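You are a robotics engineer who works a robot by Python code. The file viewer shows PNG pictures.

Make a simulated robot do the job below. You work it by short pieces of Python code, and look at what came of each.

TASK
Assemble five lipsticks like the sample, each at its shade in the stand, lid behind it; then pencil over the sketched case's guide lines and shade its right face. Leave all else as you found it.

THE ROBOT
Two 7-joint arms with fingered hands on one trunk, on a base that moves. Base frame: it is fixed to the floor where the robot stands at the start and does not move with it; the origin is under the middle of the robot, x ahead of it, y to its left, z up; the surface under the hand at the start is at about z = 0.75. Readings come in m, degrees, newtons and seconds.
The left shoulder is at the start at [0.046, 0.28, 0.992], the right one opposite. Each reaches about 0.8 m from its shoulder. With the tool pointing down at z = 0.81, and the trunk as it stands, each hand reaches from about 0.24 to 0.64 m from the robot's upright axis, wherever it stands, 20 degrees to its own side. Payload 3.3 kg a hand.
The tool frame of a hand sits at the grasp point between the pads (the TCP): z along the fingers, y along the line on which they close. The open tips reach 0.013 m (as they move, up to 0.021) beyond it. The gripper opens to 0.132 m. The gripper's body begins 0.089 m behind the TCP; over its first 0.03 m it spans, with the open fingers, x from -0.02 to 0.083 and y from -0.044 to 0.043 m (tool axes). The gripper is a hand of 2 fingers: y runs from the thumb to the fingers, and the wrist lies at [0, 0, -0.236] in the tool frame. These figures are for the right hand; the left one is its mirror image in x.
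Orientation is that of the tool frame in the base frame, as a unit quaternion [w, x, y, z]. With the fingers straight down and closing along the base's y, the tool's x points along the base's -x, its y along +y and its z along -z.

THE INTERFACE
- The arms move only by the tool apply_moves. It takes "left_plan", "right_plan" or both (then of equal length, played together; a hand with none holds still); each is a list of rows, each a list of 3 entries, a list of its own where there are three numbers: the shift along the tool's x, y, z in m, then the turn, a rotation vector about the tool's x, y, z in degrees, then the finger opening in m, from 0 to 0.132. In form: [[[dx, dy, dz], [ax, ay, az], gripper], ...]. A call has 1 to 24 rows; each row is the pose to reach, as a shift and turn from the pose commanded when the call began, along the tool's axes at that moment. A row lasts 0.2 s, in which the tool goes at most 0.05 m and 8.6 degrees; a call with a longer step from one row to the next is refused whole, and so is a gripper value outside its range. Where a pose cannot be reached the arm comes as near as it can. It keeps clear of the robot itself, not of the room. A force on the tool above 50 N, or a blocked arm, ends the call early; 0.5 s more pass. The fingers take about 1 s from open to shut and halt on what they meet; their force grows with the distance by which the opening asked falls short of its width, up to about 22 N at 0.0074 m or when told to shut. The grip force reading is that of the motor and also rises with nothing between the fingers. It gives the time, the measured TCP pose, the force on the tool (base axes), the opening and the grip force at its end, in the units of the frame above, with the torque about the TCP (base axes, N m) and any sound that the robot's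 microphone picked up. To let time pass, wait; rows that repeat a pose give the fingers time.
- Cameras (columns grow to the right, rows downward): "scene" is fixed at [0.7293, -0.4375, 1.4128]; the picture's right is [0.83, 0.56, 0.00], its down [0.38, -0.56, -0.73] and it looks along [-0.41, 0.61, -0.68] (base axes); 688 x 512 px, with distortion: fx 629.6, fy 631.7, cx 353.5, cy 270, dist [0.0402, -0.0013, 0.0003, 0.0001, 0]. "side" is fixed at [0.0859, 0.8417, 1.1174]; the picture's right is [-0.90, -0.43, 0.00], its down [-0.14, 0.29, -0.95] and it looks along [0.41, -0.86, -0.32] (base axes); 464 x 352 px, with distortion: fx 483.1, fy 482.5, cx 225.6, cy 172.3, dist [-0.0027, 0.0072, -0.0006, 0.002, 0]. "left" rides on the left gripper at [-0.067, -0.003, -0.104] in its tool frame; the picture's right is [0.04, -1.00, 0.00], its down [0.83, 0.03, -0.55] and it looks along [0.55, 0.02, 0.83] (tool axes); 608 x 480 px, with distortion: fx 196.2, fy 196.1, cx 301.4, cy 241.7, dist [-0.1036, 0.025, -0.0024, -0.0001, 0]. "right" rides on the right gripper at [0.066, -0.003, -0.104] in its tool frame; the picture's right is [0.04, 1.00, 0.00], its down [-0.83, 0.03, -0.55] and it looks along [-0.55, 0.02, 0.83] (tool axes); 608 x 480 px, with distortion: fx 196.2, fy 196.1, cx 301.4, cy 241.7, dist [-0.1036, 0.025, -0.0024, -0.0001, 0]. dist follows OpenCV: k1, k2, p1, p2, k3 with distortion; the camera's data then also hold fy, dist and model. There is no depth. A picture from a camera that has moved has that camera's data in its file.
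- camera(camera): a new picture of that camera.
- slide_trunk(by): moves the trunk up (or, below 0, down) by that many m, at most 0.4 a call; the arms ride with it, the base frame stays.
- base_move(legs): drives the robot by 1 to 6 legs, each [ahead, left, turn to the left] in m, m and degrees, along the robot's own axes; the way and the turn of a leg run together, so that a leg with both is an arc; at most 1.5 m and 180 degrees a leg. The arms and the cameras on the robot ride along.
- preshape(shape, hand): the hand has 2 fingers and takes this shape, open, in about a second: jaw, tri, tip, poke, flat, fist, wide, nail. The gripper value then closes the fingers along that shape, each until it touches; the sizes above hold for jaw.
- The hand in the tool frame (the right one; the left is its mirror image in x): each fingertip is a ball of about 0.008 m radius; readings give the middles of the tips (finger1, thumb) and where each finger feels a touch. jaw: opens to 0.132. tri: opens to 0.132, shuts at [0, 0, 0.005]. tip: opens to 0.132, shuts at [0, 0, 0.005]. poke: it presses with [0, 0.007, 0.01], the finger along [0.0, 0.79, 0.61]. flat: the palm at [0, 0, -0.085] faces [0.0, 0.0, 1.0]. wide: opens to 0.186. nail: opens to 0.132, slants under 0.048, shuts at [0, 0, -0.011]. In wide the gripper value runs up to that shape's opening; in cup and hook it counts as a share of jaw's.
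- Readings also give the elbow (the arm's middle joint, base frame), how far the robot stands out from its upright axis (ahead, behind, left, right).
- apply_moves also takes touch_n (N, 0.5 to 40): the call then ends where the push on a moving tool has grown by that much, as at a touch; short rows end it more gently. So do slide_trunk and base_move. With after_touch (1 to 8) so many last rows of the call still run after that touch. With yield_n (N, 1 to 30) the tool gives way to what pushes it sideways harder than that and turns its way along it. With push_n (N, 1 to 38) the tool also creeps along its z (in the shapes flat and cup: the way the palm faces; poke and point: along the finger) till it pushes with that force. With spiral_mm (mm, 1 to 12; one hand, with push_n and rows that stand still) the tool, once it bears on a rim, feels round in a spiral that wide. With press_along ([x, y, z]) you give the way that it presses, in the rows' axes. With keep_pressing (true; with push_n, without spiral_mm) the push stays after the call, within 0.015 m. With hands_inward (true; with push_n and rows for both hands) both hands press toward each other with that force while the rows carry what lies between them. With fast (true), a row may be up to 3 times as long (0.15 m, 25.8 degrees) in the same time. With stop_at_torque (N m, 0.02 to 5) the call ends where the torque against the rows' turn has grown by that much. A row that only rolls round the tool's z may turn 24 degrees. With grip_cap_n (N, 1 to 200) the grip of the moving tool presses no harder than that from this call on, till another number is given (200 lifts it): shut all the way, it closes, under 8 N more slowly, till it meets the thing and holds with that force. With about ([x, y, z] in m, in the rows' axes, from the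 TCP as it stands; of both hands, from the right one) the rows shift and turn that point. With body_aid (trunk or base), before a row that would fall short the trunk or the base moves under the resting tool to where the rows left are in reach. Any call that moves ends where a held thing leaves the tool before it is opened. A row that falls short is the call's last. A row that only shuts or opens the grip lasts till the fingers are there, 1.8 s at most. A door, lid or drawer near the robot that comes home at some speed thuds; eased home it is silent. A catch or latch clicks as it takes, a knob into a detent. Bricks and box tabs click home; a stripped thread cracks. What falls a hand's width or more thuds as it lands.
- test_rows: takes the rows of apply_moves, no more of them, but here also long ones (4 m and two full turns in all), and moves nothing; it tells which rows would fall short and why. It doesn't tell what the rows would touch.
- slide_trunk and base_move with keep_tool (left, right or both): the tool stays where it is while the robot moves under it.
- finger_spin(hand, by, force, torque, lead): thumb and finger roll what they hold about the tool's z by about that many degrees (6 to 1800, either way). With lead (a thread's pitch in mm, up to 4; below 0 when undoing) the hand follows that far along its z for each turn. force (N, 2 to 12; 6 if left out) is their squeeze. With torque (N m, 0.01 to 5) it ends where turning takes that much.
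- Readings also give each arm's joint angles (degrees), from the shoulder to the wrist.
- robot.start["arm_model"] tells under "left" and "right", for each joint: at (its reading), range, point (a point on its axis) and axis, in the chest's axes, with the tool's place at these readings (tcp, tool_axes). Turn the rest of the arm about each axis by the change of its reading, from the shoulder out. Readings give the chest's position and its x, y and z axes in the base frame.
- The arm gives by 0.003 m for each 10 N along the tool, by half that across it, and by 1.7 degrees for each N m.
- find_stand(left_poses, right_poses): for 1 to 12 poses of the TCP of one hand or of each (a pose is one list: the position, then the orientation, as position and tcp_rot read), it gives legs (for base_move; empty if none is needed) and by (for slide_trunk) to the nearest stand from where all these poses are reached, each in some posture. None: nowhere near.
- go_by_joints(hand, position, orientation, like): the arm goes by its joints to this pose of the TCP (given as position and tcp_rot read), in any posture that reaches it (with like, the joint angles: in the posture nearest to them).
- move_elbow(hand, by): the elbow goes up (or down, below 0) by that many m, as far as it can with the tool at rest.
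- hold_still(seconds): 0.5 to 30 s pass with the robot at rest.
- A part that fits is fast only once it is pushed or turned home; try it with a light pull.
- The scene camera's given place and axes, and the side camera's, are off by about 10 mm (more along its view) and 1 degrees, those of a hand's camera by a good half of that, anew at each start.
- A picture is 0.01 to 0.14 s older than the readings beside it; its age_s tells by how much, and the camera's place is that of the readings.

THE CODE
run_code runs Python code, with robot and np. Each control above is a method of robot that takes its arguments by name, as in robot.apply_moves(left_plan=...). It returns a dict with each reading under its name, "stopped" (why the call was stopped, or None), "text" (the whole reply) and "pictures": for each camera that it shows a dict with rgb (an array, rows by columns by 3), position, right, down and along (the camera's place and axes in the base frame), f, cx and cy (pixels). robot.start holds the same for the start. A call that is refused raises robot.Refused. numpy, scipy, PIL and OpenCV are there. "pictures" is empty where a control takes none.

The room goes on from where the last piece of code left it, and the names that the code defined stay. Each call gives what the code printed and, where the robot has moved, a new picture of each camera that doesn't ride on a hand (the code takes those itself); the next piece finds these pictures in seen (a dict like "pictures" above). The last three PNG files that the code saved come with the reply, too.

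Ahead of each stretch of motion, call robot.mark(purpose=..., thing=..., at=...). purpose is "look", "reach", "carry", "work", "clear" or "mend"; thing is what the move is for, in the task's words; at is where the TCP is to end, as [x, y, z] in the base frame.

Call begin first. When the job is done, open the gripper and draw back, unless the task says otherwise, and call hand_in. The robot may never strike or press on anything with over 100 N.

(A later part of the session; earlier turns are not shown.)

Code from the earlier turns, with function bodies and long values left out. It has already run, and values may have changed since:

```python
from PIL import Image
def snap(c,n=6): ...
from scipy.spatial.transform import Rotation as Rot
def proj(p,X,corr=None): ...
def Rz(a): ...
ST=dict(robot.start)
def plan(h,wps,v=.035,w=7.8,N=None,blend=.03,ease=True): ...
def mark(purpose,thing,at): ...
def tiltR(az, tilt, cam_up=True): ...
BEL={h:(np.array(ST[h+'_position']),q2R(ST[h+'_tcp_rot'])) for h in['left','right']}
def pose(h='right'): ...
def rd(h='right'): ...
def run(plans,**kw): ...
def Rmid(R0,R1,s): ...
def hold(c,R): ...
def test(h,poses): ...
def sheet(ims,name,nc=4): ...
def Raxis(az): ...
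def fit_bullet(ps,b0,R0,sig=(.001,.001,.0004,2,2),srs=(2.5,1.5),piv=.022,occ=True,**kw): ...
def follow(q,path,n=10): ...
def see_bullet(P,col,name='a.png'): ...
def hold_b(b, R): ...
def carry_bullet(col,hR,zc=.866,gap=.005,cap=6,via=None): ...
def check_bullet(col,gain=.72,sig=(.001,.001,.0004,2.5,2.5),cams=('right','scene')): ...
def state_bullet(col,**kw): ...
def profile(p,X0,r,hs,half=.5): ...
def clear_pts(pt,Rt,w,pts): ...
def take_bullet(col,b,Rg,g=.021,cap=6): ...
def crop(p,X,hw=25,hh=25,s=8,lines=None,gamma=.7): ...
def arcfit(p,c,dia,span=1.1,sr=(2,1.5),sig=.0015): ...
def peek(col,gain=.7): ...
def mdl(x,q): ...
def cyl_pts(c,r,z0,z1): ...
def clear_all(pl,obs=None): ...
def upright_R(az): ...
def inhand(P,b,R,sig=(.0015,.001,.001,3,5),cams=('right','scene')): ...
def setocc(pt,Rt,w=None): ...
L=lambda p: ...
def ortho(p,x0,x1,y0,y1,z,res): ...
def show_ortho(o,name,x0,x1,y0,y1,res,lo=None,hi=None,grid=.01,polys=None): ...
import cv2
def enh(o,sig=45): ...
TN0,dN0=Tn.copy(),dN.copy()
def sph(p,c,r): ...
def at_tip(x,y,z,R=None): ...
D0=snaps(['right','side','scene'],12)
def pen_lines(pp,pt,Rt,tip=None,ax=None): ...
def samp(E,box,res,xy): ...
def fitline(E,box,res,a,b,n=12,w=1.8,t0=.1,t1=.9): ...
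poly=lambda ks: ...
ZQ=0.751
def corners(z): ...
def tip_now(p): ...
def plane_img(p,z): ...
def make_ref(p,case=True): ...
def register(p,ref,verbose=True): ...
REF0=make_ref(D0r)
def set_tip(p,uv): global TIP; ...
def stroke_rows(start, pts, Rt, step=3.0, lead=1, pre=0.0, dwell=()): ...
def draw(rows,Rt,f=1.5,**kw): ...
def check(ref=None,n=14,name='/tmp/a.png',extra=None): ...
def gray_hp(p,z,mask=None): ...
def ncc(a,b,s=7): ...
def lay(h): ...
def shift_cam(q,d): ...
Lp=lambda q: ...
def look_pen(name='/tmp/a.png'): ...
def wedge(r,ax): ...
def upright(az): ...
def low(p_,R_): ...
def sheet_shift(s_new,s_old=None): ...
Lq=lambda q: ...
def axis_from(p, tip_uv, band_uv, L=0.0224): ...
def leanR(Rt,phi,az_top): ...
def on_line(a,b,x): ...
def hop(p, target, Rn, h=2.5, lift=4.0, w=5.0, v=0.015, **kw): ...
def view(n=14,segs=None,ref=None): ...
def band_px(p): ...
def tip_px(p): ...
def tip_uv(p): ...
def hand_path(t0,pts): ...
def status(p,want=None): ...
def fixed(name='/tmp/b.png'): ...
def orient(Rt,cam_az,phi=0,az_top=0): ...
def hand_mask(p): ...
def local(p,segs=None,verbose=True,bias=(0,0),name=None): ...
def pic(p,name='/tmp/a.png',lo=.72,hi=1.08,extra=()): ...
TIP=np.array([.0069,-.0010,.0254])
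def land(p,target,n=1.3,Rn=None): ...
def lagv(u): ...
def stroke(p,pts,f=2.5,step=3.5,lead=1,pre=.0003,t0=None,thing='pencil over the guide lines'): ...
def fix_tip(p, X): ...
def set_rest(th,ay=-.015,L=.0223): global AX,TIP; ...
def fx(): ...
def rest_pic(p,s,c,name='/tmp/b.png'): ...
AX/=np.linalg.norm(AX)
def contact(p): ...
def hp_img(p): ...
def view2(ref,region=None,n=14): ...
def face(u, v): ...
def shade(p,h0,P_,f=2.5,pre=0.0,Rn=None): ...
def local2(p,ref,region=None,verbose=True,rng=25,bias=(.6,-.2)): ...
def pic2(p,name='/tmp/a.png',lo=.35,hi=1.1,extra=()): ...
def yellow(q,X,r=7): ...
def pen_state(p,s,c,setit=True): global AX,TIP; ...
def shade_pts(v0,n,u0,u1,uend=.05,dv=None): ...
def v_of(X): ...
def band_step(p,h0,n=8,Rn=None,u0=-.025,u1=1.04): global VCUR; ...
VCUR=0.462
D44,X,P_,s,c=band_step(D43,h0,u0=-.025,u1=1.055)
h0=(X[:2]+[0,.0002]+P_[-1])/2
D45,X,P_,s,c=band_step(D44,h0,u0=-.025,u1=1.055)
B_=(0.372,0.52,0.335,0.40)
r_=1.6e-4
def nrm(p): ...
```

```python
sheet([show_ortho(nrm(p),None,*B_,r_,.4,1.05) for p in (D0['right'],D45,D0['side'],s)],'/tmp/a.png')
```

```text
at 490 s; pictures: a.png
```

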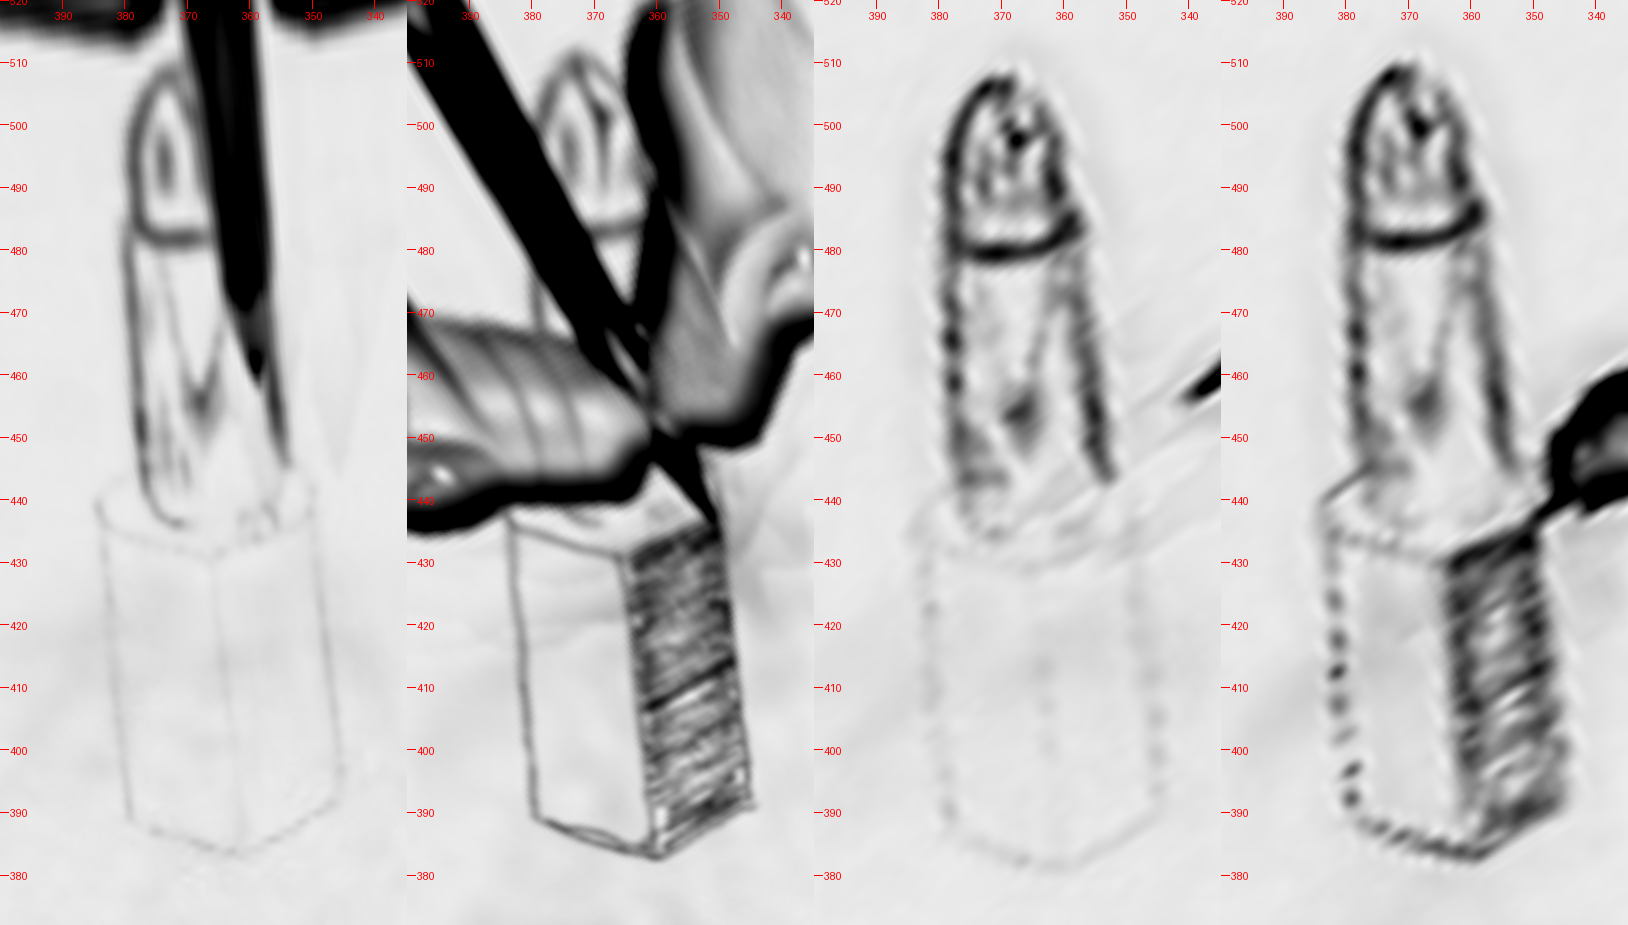

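```python
aa=[]
for k in range(3):
    s,c=fx(); aa.append(pen_state(D45,s,c,False))
set_rest(20.0,-.04,.0204); print(TIP,AX)
PC=np.array([.0004,-.0007,.0044])
q_now=np.array(ST['right_joint angles'])
def layR(az,slope):
    R=tiltR(az,90-20.0-slope,True); w=R@AX
    return Rz(az-np.degrees(np.arctan2(w[1],w[0])))@R
p0,R0=rd()
for az in (63.8,70):
  for slope in (7,4,2,0):
    R=layR(az,slope); w=R@AX
    pin=np.r_[TN0[:2]-w[:2]*(.0204+.005),.751+.0105]; p=pin-R@PC
    tm=(p0+R0@TIP+p+R@TIP)/2; tm[2]=.751+.035; Rm=Rmid(R0,R,.5)
    path=[(p0+[0,0,.012],R0),(tm-Rm@TIP,Rm),(p+[0,0,.015],R),(p,R)]
    print(az,slope,'w',w.round(3),'p',p.round(4),'tip',(p+R@TIP).round(4),'low',low(p,R),'turn',round(np.degrees(Rot.from_matrix(R0.T@R).magnitude())),test('right',path))
    try:
        q,e,el=follow(q_now,[(p0,R0)]+path); print('    q',np.round(q),e,np.round(el,3),clear_all([(a,b,.02) for a,b in path]))
    except Exception as ex: print(ex)
R=layR(63.8,4); w=R@AX; tp=np.r_[TN0[:2]-w[:2]*.005,.760]
c0=robot.start['pictures']['scene']; c0=dict(c0); c0['name']='scene'
sheet([crop(c0,np.array([.41,.31,.755]),80,60,5,lines=[proj(c0,np.array([TN0,TN0-dN0*.096]))]),crop(c,np.array([.41,.31,.755]),80,60,5,lines=[proj(c,np.array([tp,tp-w*.096]))])],'/tmp/a.png')
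```

```text
band [486.8 182.5] L 20.7 theta 21.4 ay -0.043 lean [2.5 2.7]
band [486.8 182.5] L 20.7 theta 21.4 ay -0.043 lean [2.5 2.7]
band [486.8 182.5] L 20.7 theta 21.4 ay -0.043 lean [2.5 2.7]
[ 0.0074 -0.0015  0.0236] [ 0.3417 -0.04    0.9389]
63.8 7 w [ 0.438  0.891 -0.122] p [0.4263 0.3392 0.7631] tip [0.4366 0.3613 0.759 ] low 0 turn 153 every row is in reach
    q [ 10.  40. -63.  88.  11.  -3. 126.] 0.00014588085932352036 [ 0.238 -0.05   1.023] [192, 137, 140, 140]
63.8 4 w [ 0.44   0.895 -0.07 ] p [0.4262 0.339  0.7629] tip [0.4366 0.3613 0.7601] low 0 turn 154 every row is in reach
    q [  8.  38. -61.  85.  12.   2. 125.] 0.00014588085932352036 [ 0.23  -0.047  1.018] [192, 131, 139, 139]
63.8 2 w [ 0.441  0.897 -0.035] p [0.4262 0.339  0.7628] tip [0.4366 0.3613 0.7608] low 0 turn 154 every row is in reach
    q [  7.  37. -60.  83.  13.   6. 124.] 0.00014588085932352036 [ 0.225 -0.045  1.014] [192, 127, 138, 138]
63.8 0 w [ 0.442  0.897 -0.   ] p [0.4262 0.3389 0.7626] tip [0.4366 0.3613 0.7615] low 0 turn 154 every row is in reach
    q [  6.  36. -59.  81.  14.   9. 123.] 0.00014588085932352036 [ 0.22  -0.042  1.011] [192, 123, 138, 138]
70 7 w [ 0.339  0.933 -0.122] p [0.4293 0.338  0.7631] tip [0.4371 0.3611 0.759 ] low 0 turn 148 every row is in reach
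    q [ 12.  41. -60.  85.   2.   4. 125.] 0.00014588085932352036 [ 0.248 -0.051  1.029] [192, 137, 123, 121]
70 4 w [ 0.341  0.937 -0.07 ] p [0.4292 0.3378 0.7629] tip [0.4371 0.3611 0.7601] low 0 turn 149 every row is in reach
    q [ 11.  40. -59.  82.   4.   9. 124.] 0.00014588085932352036 [ 0.241 -0.048  1.023] [192, 131, 122, 121]
70 2 w [ 0.342  0.939 -0.035] p [0.4292 0.3377 0.7628] tip [0.4371 0.3611 0.7608] low 0 turn 150 every row is in reach
    q [ 10.  39. -58.  80.   4.  12. 123.] 0.00014588085932352036 [ 0.237 -0.046  1.02 ] [192, 126, 121, 120]
70 0 w [ 0.342  0.94  -0.   ] p [0.4291 0.3377 0.7626] tip [0.4371 0.3611 0.7615] low 0 turn 150 every row is in reach
    q [  9.  37. -56.  78.   5.  15. 122.] 0.00014588085932352036 [ 0.232 -0.042  1.016] [192, 122, 121, 120]
at 490 s; pictures: scene, side, a.png
```

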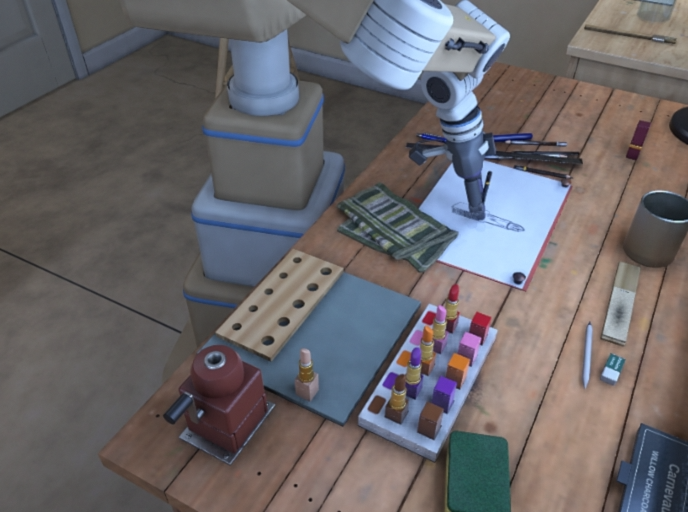

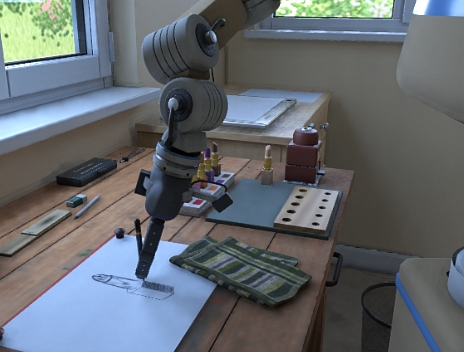

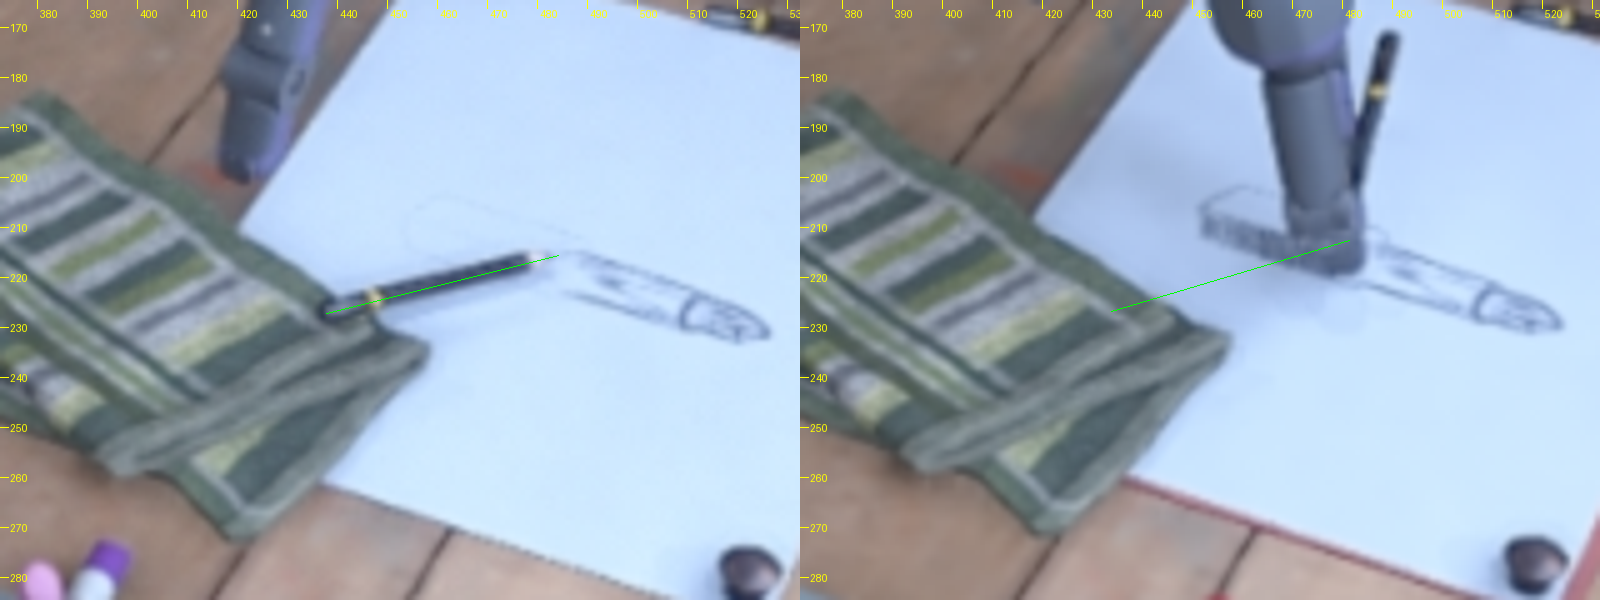

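```python
p0,R0=rd(); BEL['right']=(p0.copy(),R0.copy())
RL=layR(64.5,3.5); w=RL@AX
pinL=np.r_[TN0[:2]-w[:2]*(.0204+.004),.751+.020]; pL=pinL-RL@PC
t0=p0+R0@TIP; t1=pL+RL@TIP
N=23; rows=[(p0+[0,0,.005],R0,0)]
u=np.linspace(0,1,N+1)[1:]
vel=np.minimum(1,np.minimum((np.arange(N)+1)/4.0,(N-np.arange(N))/4.0)); ss=np.cumsum(vel)/vel.sum()
for k,s_ in enumerate(ss):
    R_=Rmid(R0,RL,s_); q=t0+(t1-t0)*s_
    q[2]=t0[2]+.005+(t1[2]-t0[2]-.005)*u[k]**.6+.026*np.sin(np.pi*u[k])
    rows.append((q-R_@TIP,R_,0))
print([low(a,b) for a,b,_ in rows]); print([round(((a+b@TIP)[2]-.751)*1000) for a,b,_ in rows])
print(max(np.degrees(Rot.from_matrix(a[1].T@b[1]).magnitude()) for a,b in zip(rows[:-1],rows[1:])))
print(test('right',[(a,b) for a,b,_ in rows])); print(min(clear_all(rows)))
ok=min(low(a,b) for a,b,_ in rows)>=8
if ok:
    mark('carry','the pencil, back to its place',pL-[0,0,.009]); r=run({'right':rows})
    s,c=fx(); E1=snap('right',14)
    pt,Rt=rd(); pt=pt+[.0015,.0013,0]
    mid_=pt+Rt@(TIP-AX*.045)
    sheet([crop(s,mid_,60,45,6,lines=pen_lines(s,pt,Rt)),crop(c,mid_,60,45,6,lines=pen_lines(c,pt,Rt))],'/tmp/a.png')
    Image.fromarray(E1['rgb']).resize((1216,960),Image.LANCZOS).save('/tmp/b.png')
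```

```text
[12, 18, 22, 26, 29, 31, 33, 35, 36, 36, 37, 36, 36, 34, 33, 31, 29, 27, 24, 21, 18, 16, 13, 9]
[3, 9, 14, 18, 22, 26, 29, 32, 34, 36, 38, 39, 40, 40, 39, 38, 37, 35, 33, 31, 28, 25, 22, 19]
7.660781181354088
every row is in reach
105
[right] t=495.3 p=[0.4269 0.3403 0.7728] err=[-0.1  0.5  0.4] er=[-0.1  0.1  0.2] F=[-0.3, -0.6, 0.5] w=0.0043 gf=21.7 j=[8, 40, -62, 88, 12, 2, 125] stop=None
at 495 s; pictures: scene, side, a.png, b.png
```

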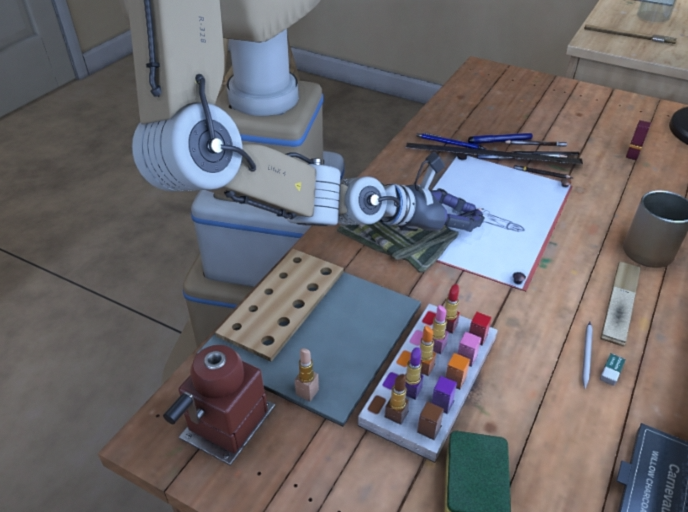

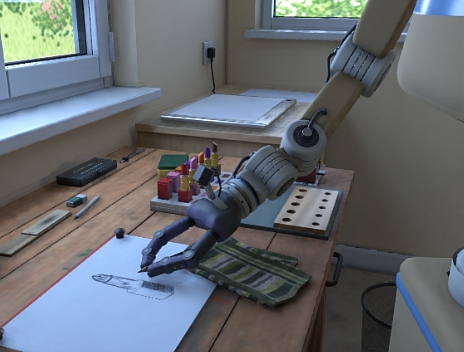

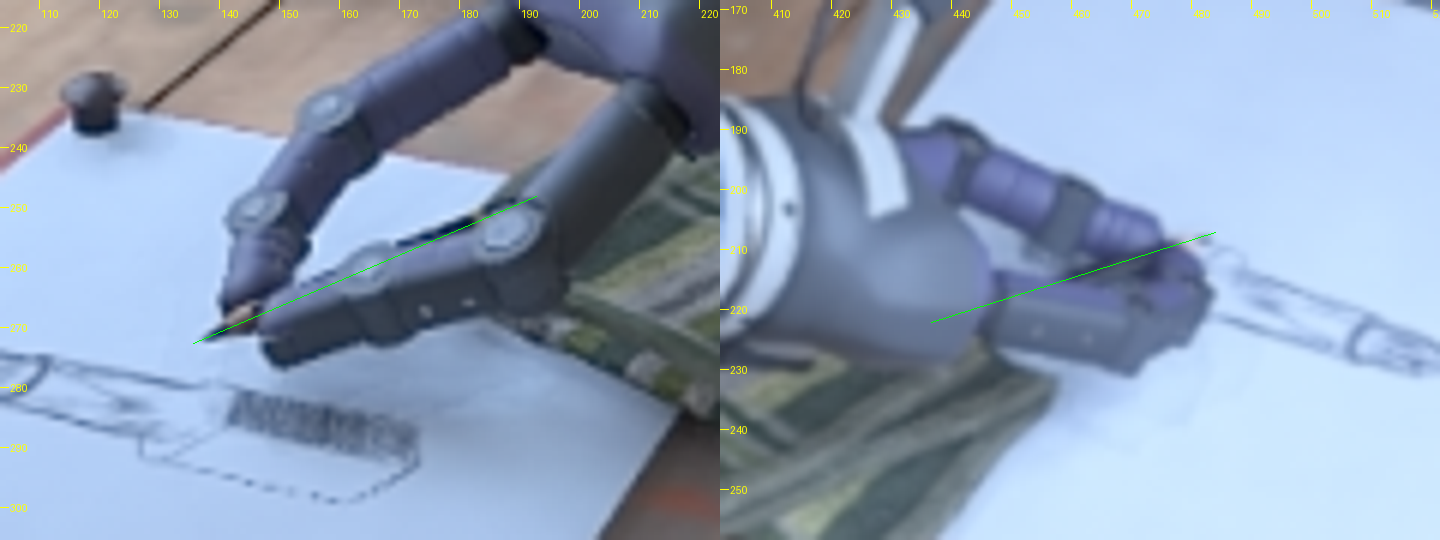

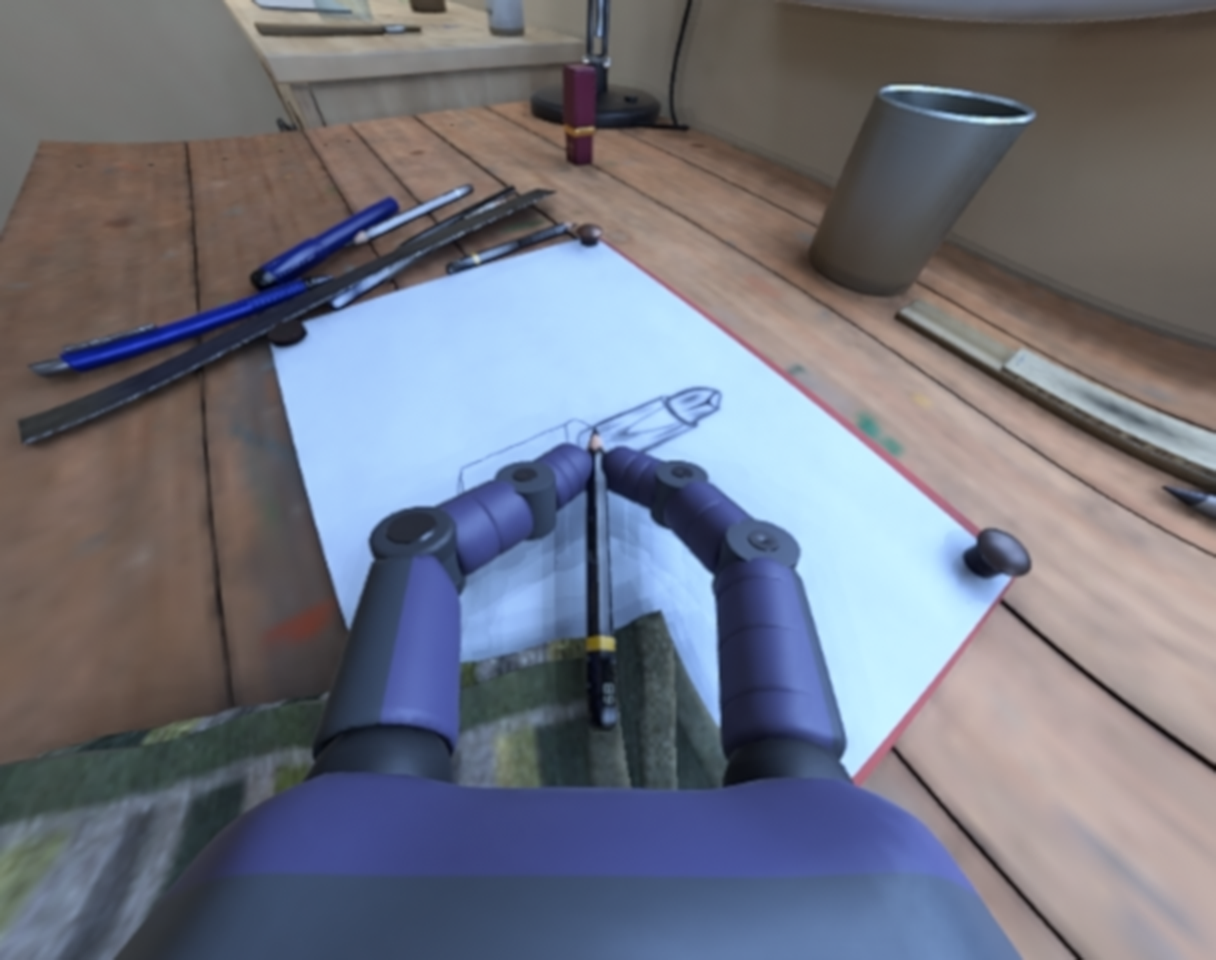

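```python
p1,R1=pose('right')
side_=np.array([-.9,.43,0])*.0015
rows=[(p1+side_*min(1,z/5)-[0,0,z/1000],R1,0) for z in (2.5,5,6.5,7.5,8.5,9.3)]
mark('carry','the pencil, back to its place',rows[-1][0])
r=run({'right':rows},touch_n=1.5)
print(r['right_touch'] if 'right_touch' in r else None); print([l for l in r['text'].split('\n') if 'tip' in l or 'touch' in l])
s,c=fx(); E2=snap('right',14)
pt,Rt=rd(); pt=pt+[.0015,.0013,0]
mid_=pt+Rt@(TIP-AX*.035)
sheet([crop(s,mid_,45,35,8,lines=pen_lines(s,pt,Rt)),crop(c,mid_,45,35,8,lines=pen_lines(c,pt,Rt))],'/tmp/a.png')
Image.fromarray(E2['rgb'][170:400,170:430]).resize((1040,920),Image.LANCZOS).save('/tmp/b.png')
```

```text
[right] t=496.9 p=[0.4255 0.3411 0.7643] err=[-0.1  0.7  1.2] er=[-0.   0.   0.1] F=[-0.6, -0.1, 0.2] w=0.0043 gf=22.1 j=[8, 39, -62, 86, 12, 3, 124] stop=None
[[-0.0002, 0.0043, 0.0036], [-0.0004, -0.0033, 0.0035]]
['left_fingertips: [[0.0004, 0.0736, 0.005], [0.0007, -0.0749, 0.0053]]', 'right_fingertips: [[0.0001, 0.009, 0.0045], [0.0003, -0.0081, 0.0043]]', 'right_touch: [[-0.0002, 0.0043, 0.0036], [-0.0004, -0.0033, 0.0035]]']
at 497 s; pictures: scene, side, a.png, b.png
```

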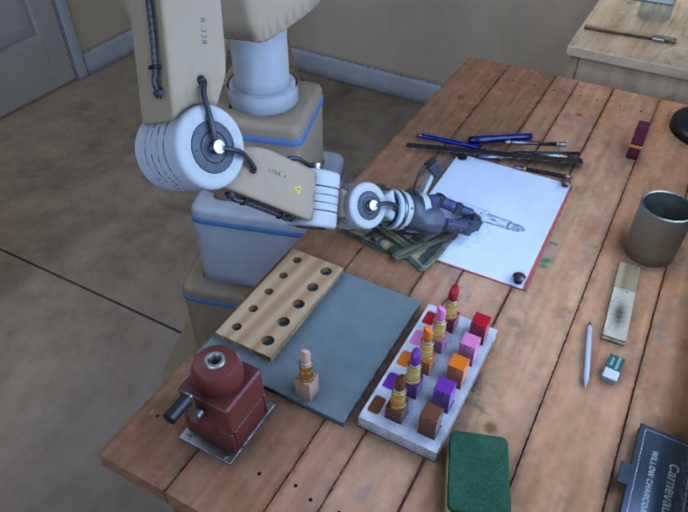

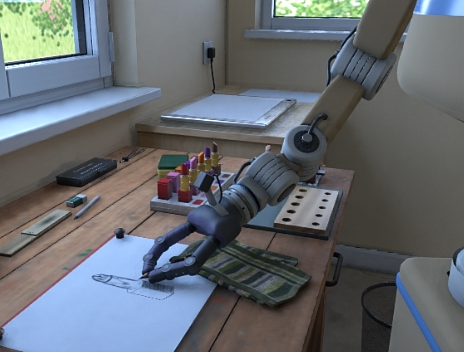

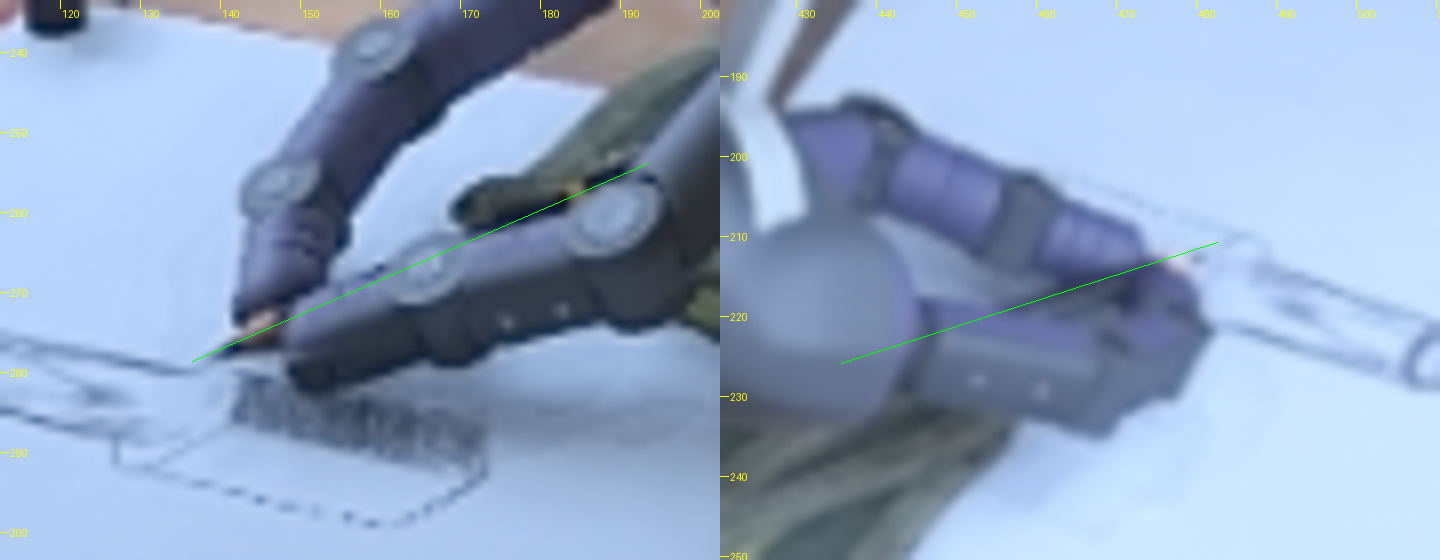

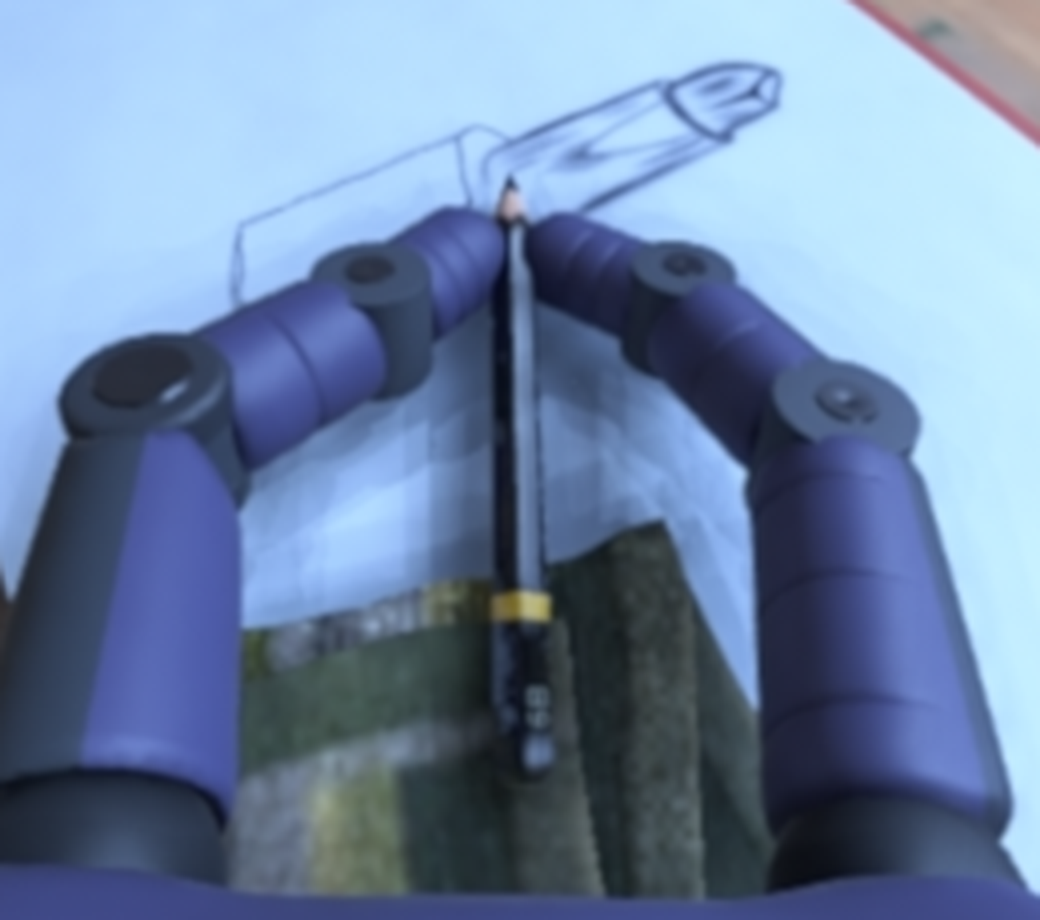

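```python
p1,R1=pose('right')
mark('clear','the pencil',p1)
p2=p1-[0,0,.0012]
r=run({'right':[(p2,R1,0),(p2,R1,.006),(p2,R1,.010),(p2,R1,.014),(p2+[0,0,.001],R1,.020),(p2+[0,0,.002],R1,.026)]})
print(r['right_touch'] if 'right_touch' in r else None); print([l for l in r['text'].split('\n') if 'sound' in l or 'heard' in l])
s,c=fx(); E3=snap('right',14)
sheet([crop(s,mid_,45,35,8),crop(c,mid_,45,35,8)],'/tmp/a.png')
Image.fromarray(E3['rgb'][170:400,170:430]).resize((1040,920),Image.LANCZOS).save('/tmp/b.png')
```

```text
[right] t=499.0 p=[0.4257 0.341  0.7648] err=[0.1 0.6 0.9] er=[-0.1  0.1  0.2] F=[-0.8, 0.2, 0.3] w=0.0269 gf=0.1 j=[8, 39, -62, 86, 12, 3, 124] stop=None
None
[]
at 499 s; pictures: scene, side, a.png, b.png
```

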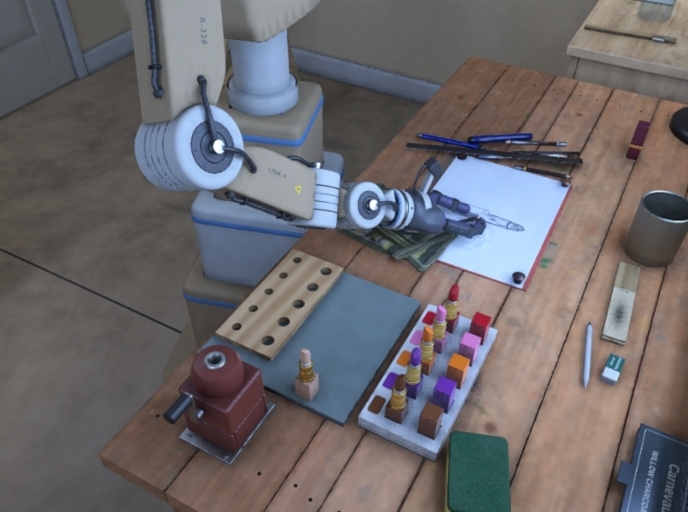

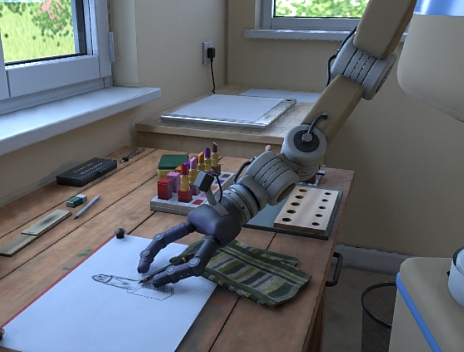

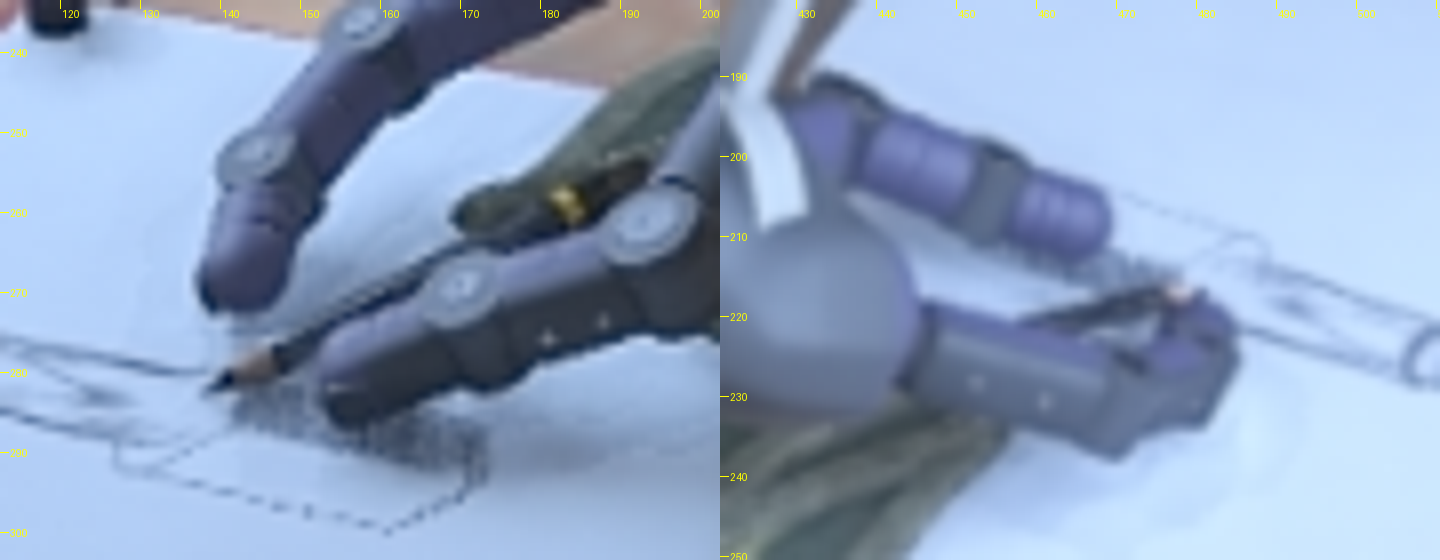

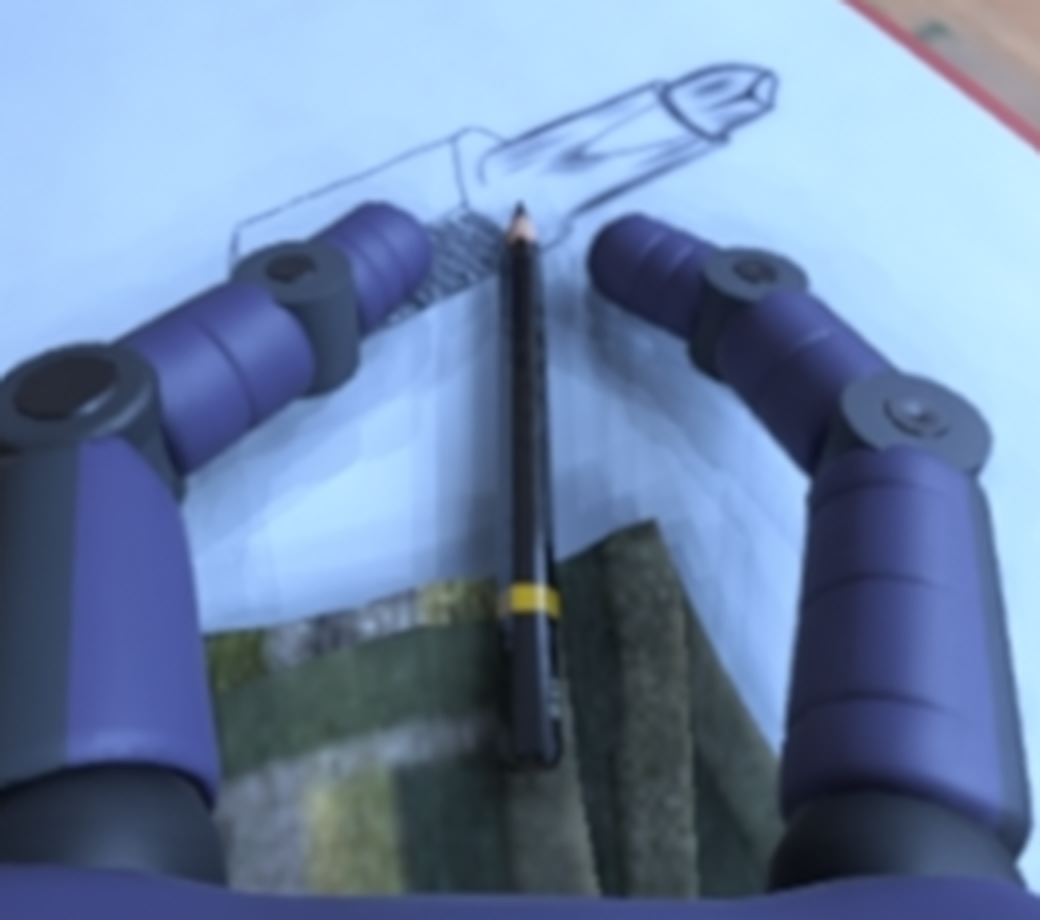

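```python
p1,R1=pose('right')
Rf=tiltR(55,40,True); pf=np.array([.385,.25,.93])
pl=plan('right',[(p1+[0,0,.04],R1,.05),(pf,Rf,.132)],v=.03,blend=.02)
print(len(pl),[round(a[2],3) for a,_,_ in pl],[round(g,3) for _,_,g in pl]); tt=test('right',[(a,b) for a,b,_ in pl]); print(tt,min(clear_all(pl)))
if 'every row' in tt and min(clear_all(pl))>50:
    mark('clear','the pencil',pf); r=run({'right':pl})
    s,c=fx(); E4=snap('right',20)
    sheet([crop(s,mid_,70,45,6),crop(c,mid_,70,45,6)],'/tmp/a.png')
    Image.fromarray(E4['rgb']).resize((1216,960),Image.LANCZOS).save('/tmp/b.png')
```

```text
9 [np.float64(0.778), np.float64(0.804), np.float64(0.826), np.float64(0.846), np.float64(0.867), np.float64(0.887), np.float64(0.908), np.float64(0.923), np.float64(0.93)] [np.float64(0.035), np.float64(0.051), np.float64(0.064), np.float64(0.077), np.float64(0.091), np.float64(0.104), np.float64(0.117), np.float64(0.127), np.float64(0.132)]
right hand would fall short: row 8, 9 (row 8: joint 7 at its end (1 is at the shoulder); short by 0.01 m and 2.0 degrees; another posture of the arm reaches the last pose; with body_aid the robot looks for a place from which the rows are in reach) 122
at 499 s; pictures: scene, side
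```

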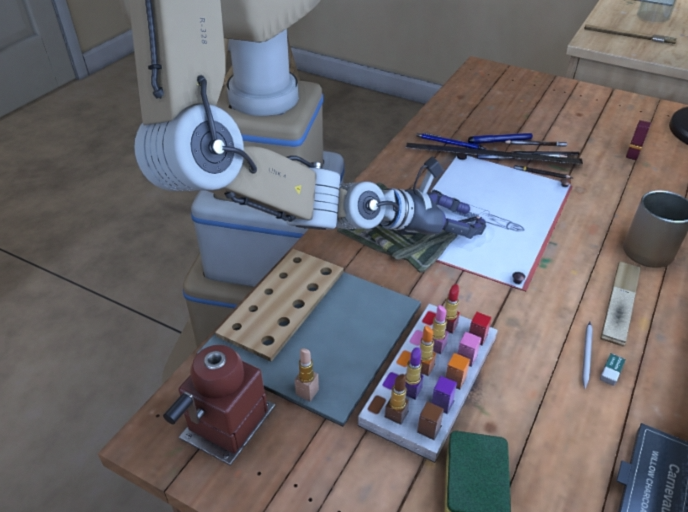

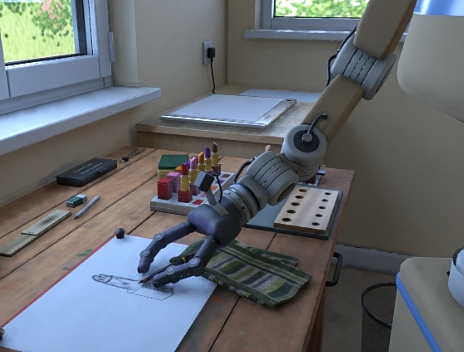

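```python
done=False
for az,tl,pf in [(66,55,[.39,.28,.91]),(70,55,[.40,.29,.90]),(70,60,[.40,.29,.90]),(75,62,[.40,.30,.89])]:
    Rf=tiltR(az,tl,True); pf=np.array(pf)
    pl=plan('right',[(p1+[0,0,.04],R1,.05),(pf,Rf,.132)],v=.03,blend=.02)
    tt=test('right',[(a,b) for a,b,_ in pl]); print(az,tl,tt[:90],min(clear_all(pl)))
    if 'every row' in tt and min(clear_all(pl))>50:
        mark('clear','the pencil',pf); r=run({'right':pl}); done=True; break
if done:
    s,c=fx(); E4=snap('right',20)
    sheet([crop(s,mid_,70,45,6),crop(c,mid_,70,45,6)],'/tmp/a.png')
    Image.fromarray(E4['rgb']).resize((1216,960),Image.LANCZOS).save('/tmp/b.png')
```

```text
66 55 every row is in reach 128
[right] t=500.9 p=[0.3905 0.2787 0.9105] err=[ 0.5 -1.3  0.5] er=[ 0.2  0.  -0.2] F=[0.2, 1.0, -0.8] w=0.1312 gf=0.0 j=[12, 71, -56, 132, -3, -25, 143] stop=None
at 501 s; pictures: scene, side, a.png, b.png
```

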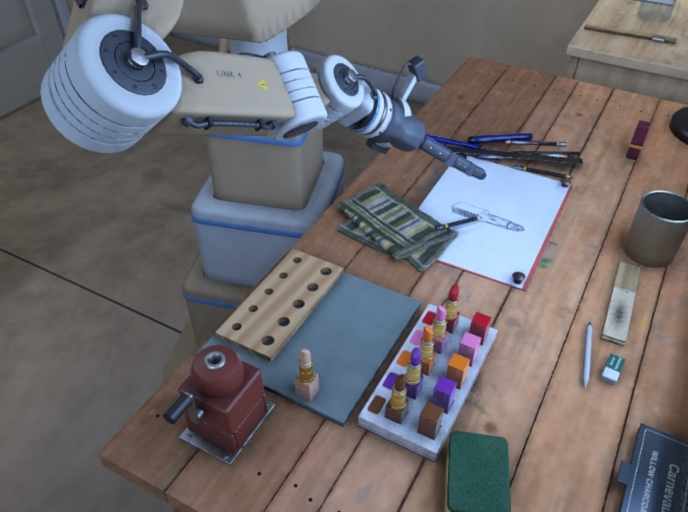

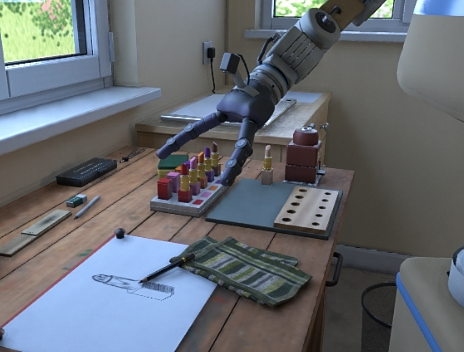

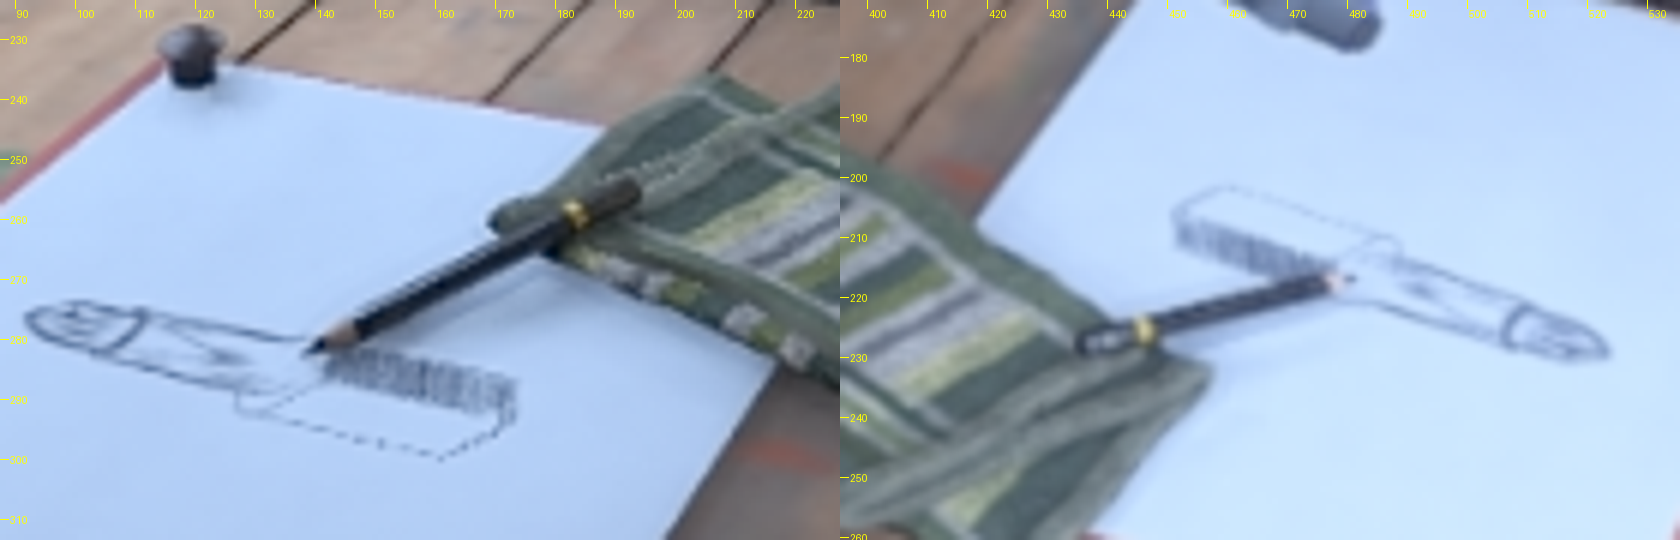

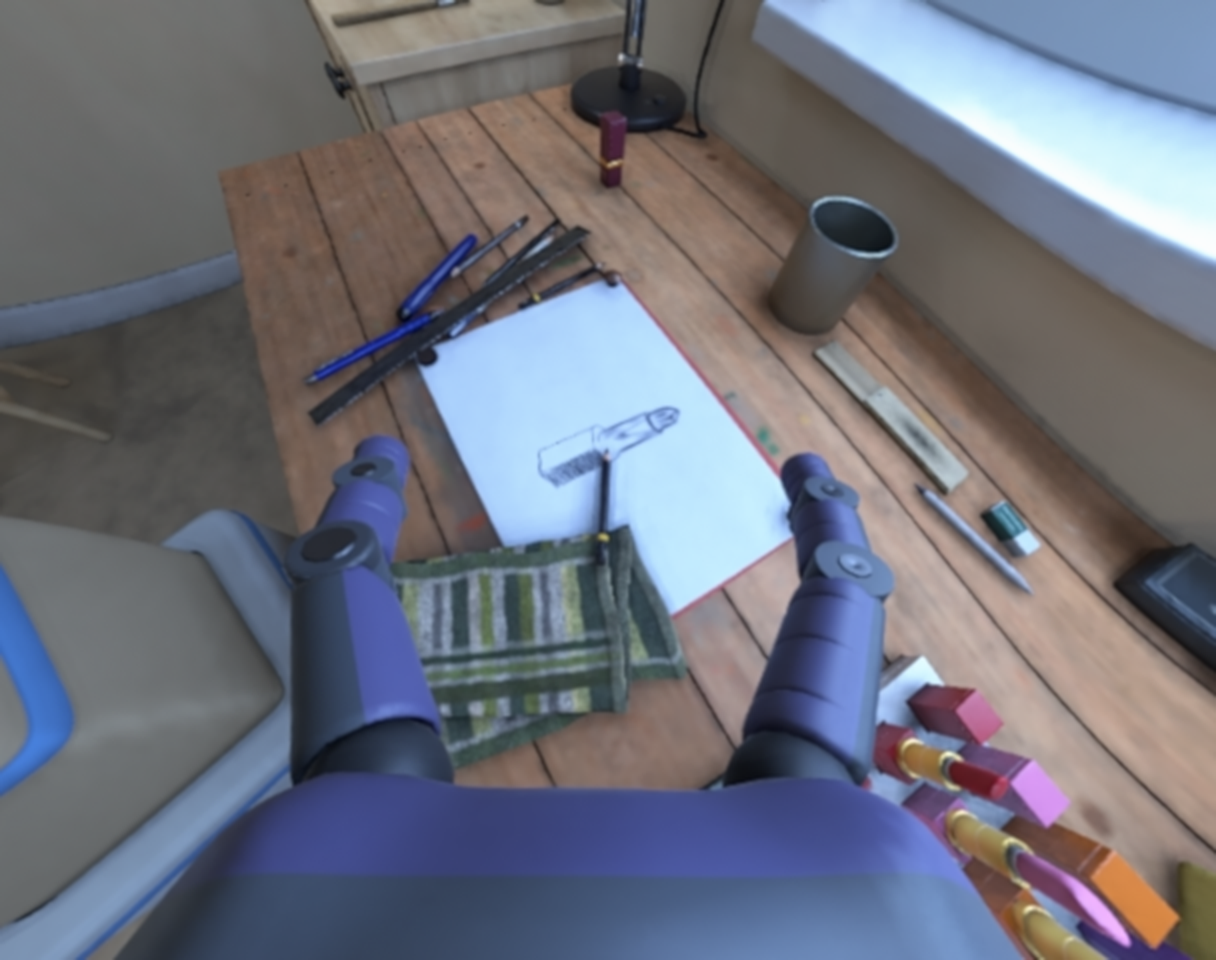

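```python
a0=robot.start['pictures']['scene']['rgb']; a1=c['rgb']
sheet([Image.fromarray(a0).resize((894,666),Image.LANCZOS),Image.fromarray(np.clip(a1,0,255).astype(np.uint8)).resize((894,666),Image.LANCZOS)],'/tmp/a.png')
b=np.clip(c['f32'],0,255).astype(np.uint8); d=np.clip(s['f32'],0,255).astype(np.uint8)
sheet([Image.fromarray(b[275:465,280:510]).resize((920,760),Image.LANCZOS),Image.fromarray(d[125:230,145:285]).resize((920,690),Image.LANCZOS)],'/tmp/b.png')
s0=robot.start['pictures']['side']['rgb']
sheet([Image.fromarray(s0).resize((835,634),Image.LANCZOS),Image.fromarray(d).resize((835,634),Image.LANCZOS)],'/tmp/c.png')
```

```text
at 501 s; pictures: a.png, b.png, c.png
```

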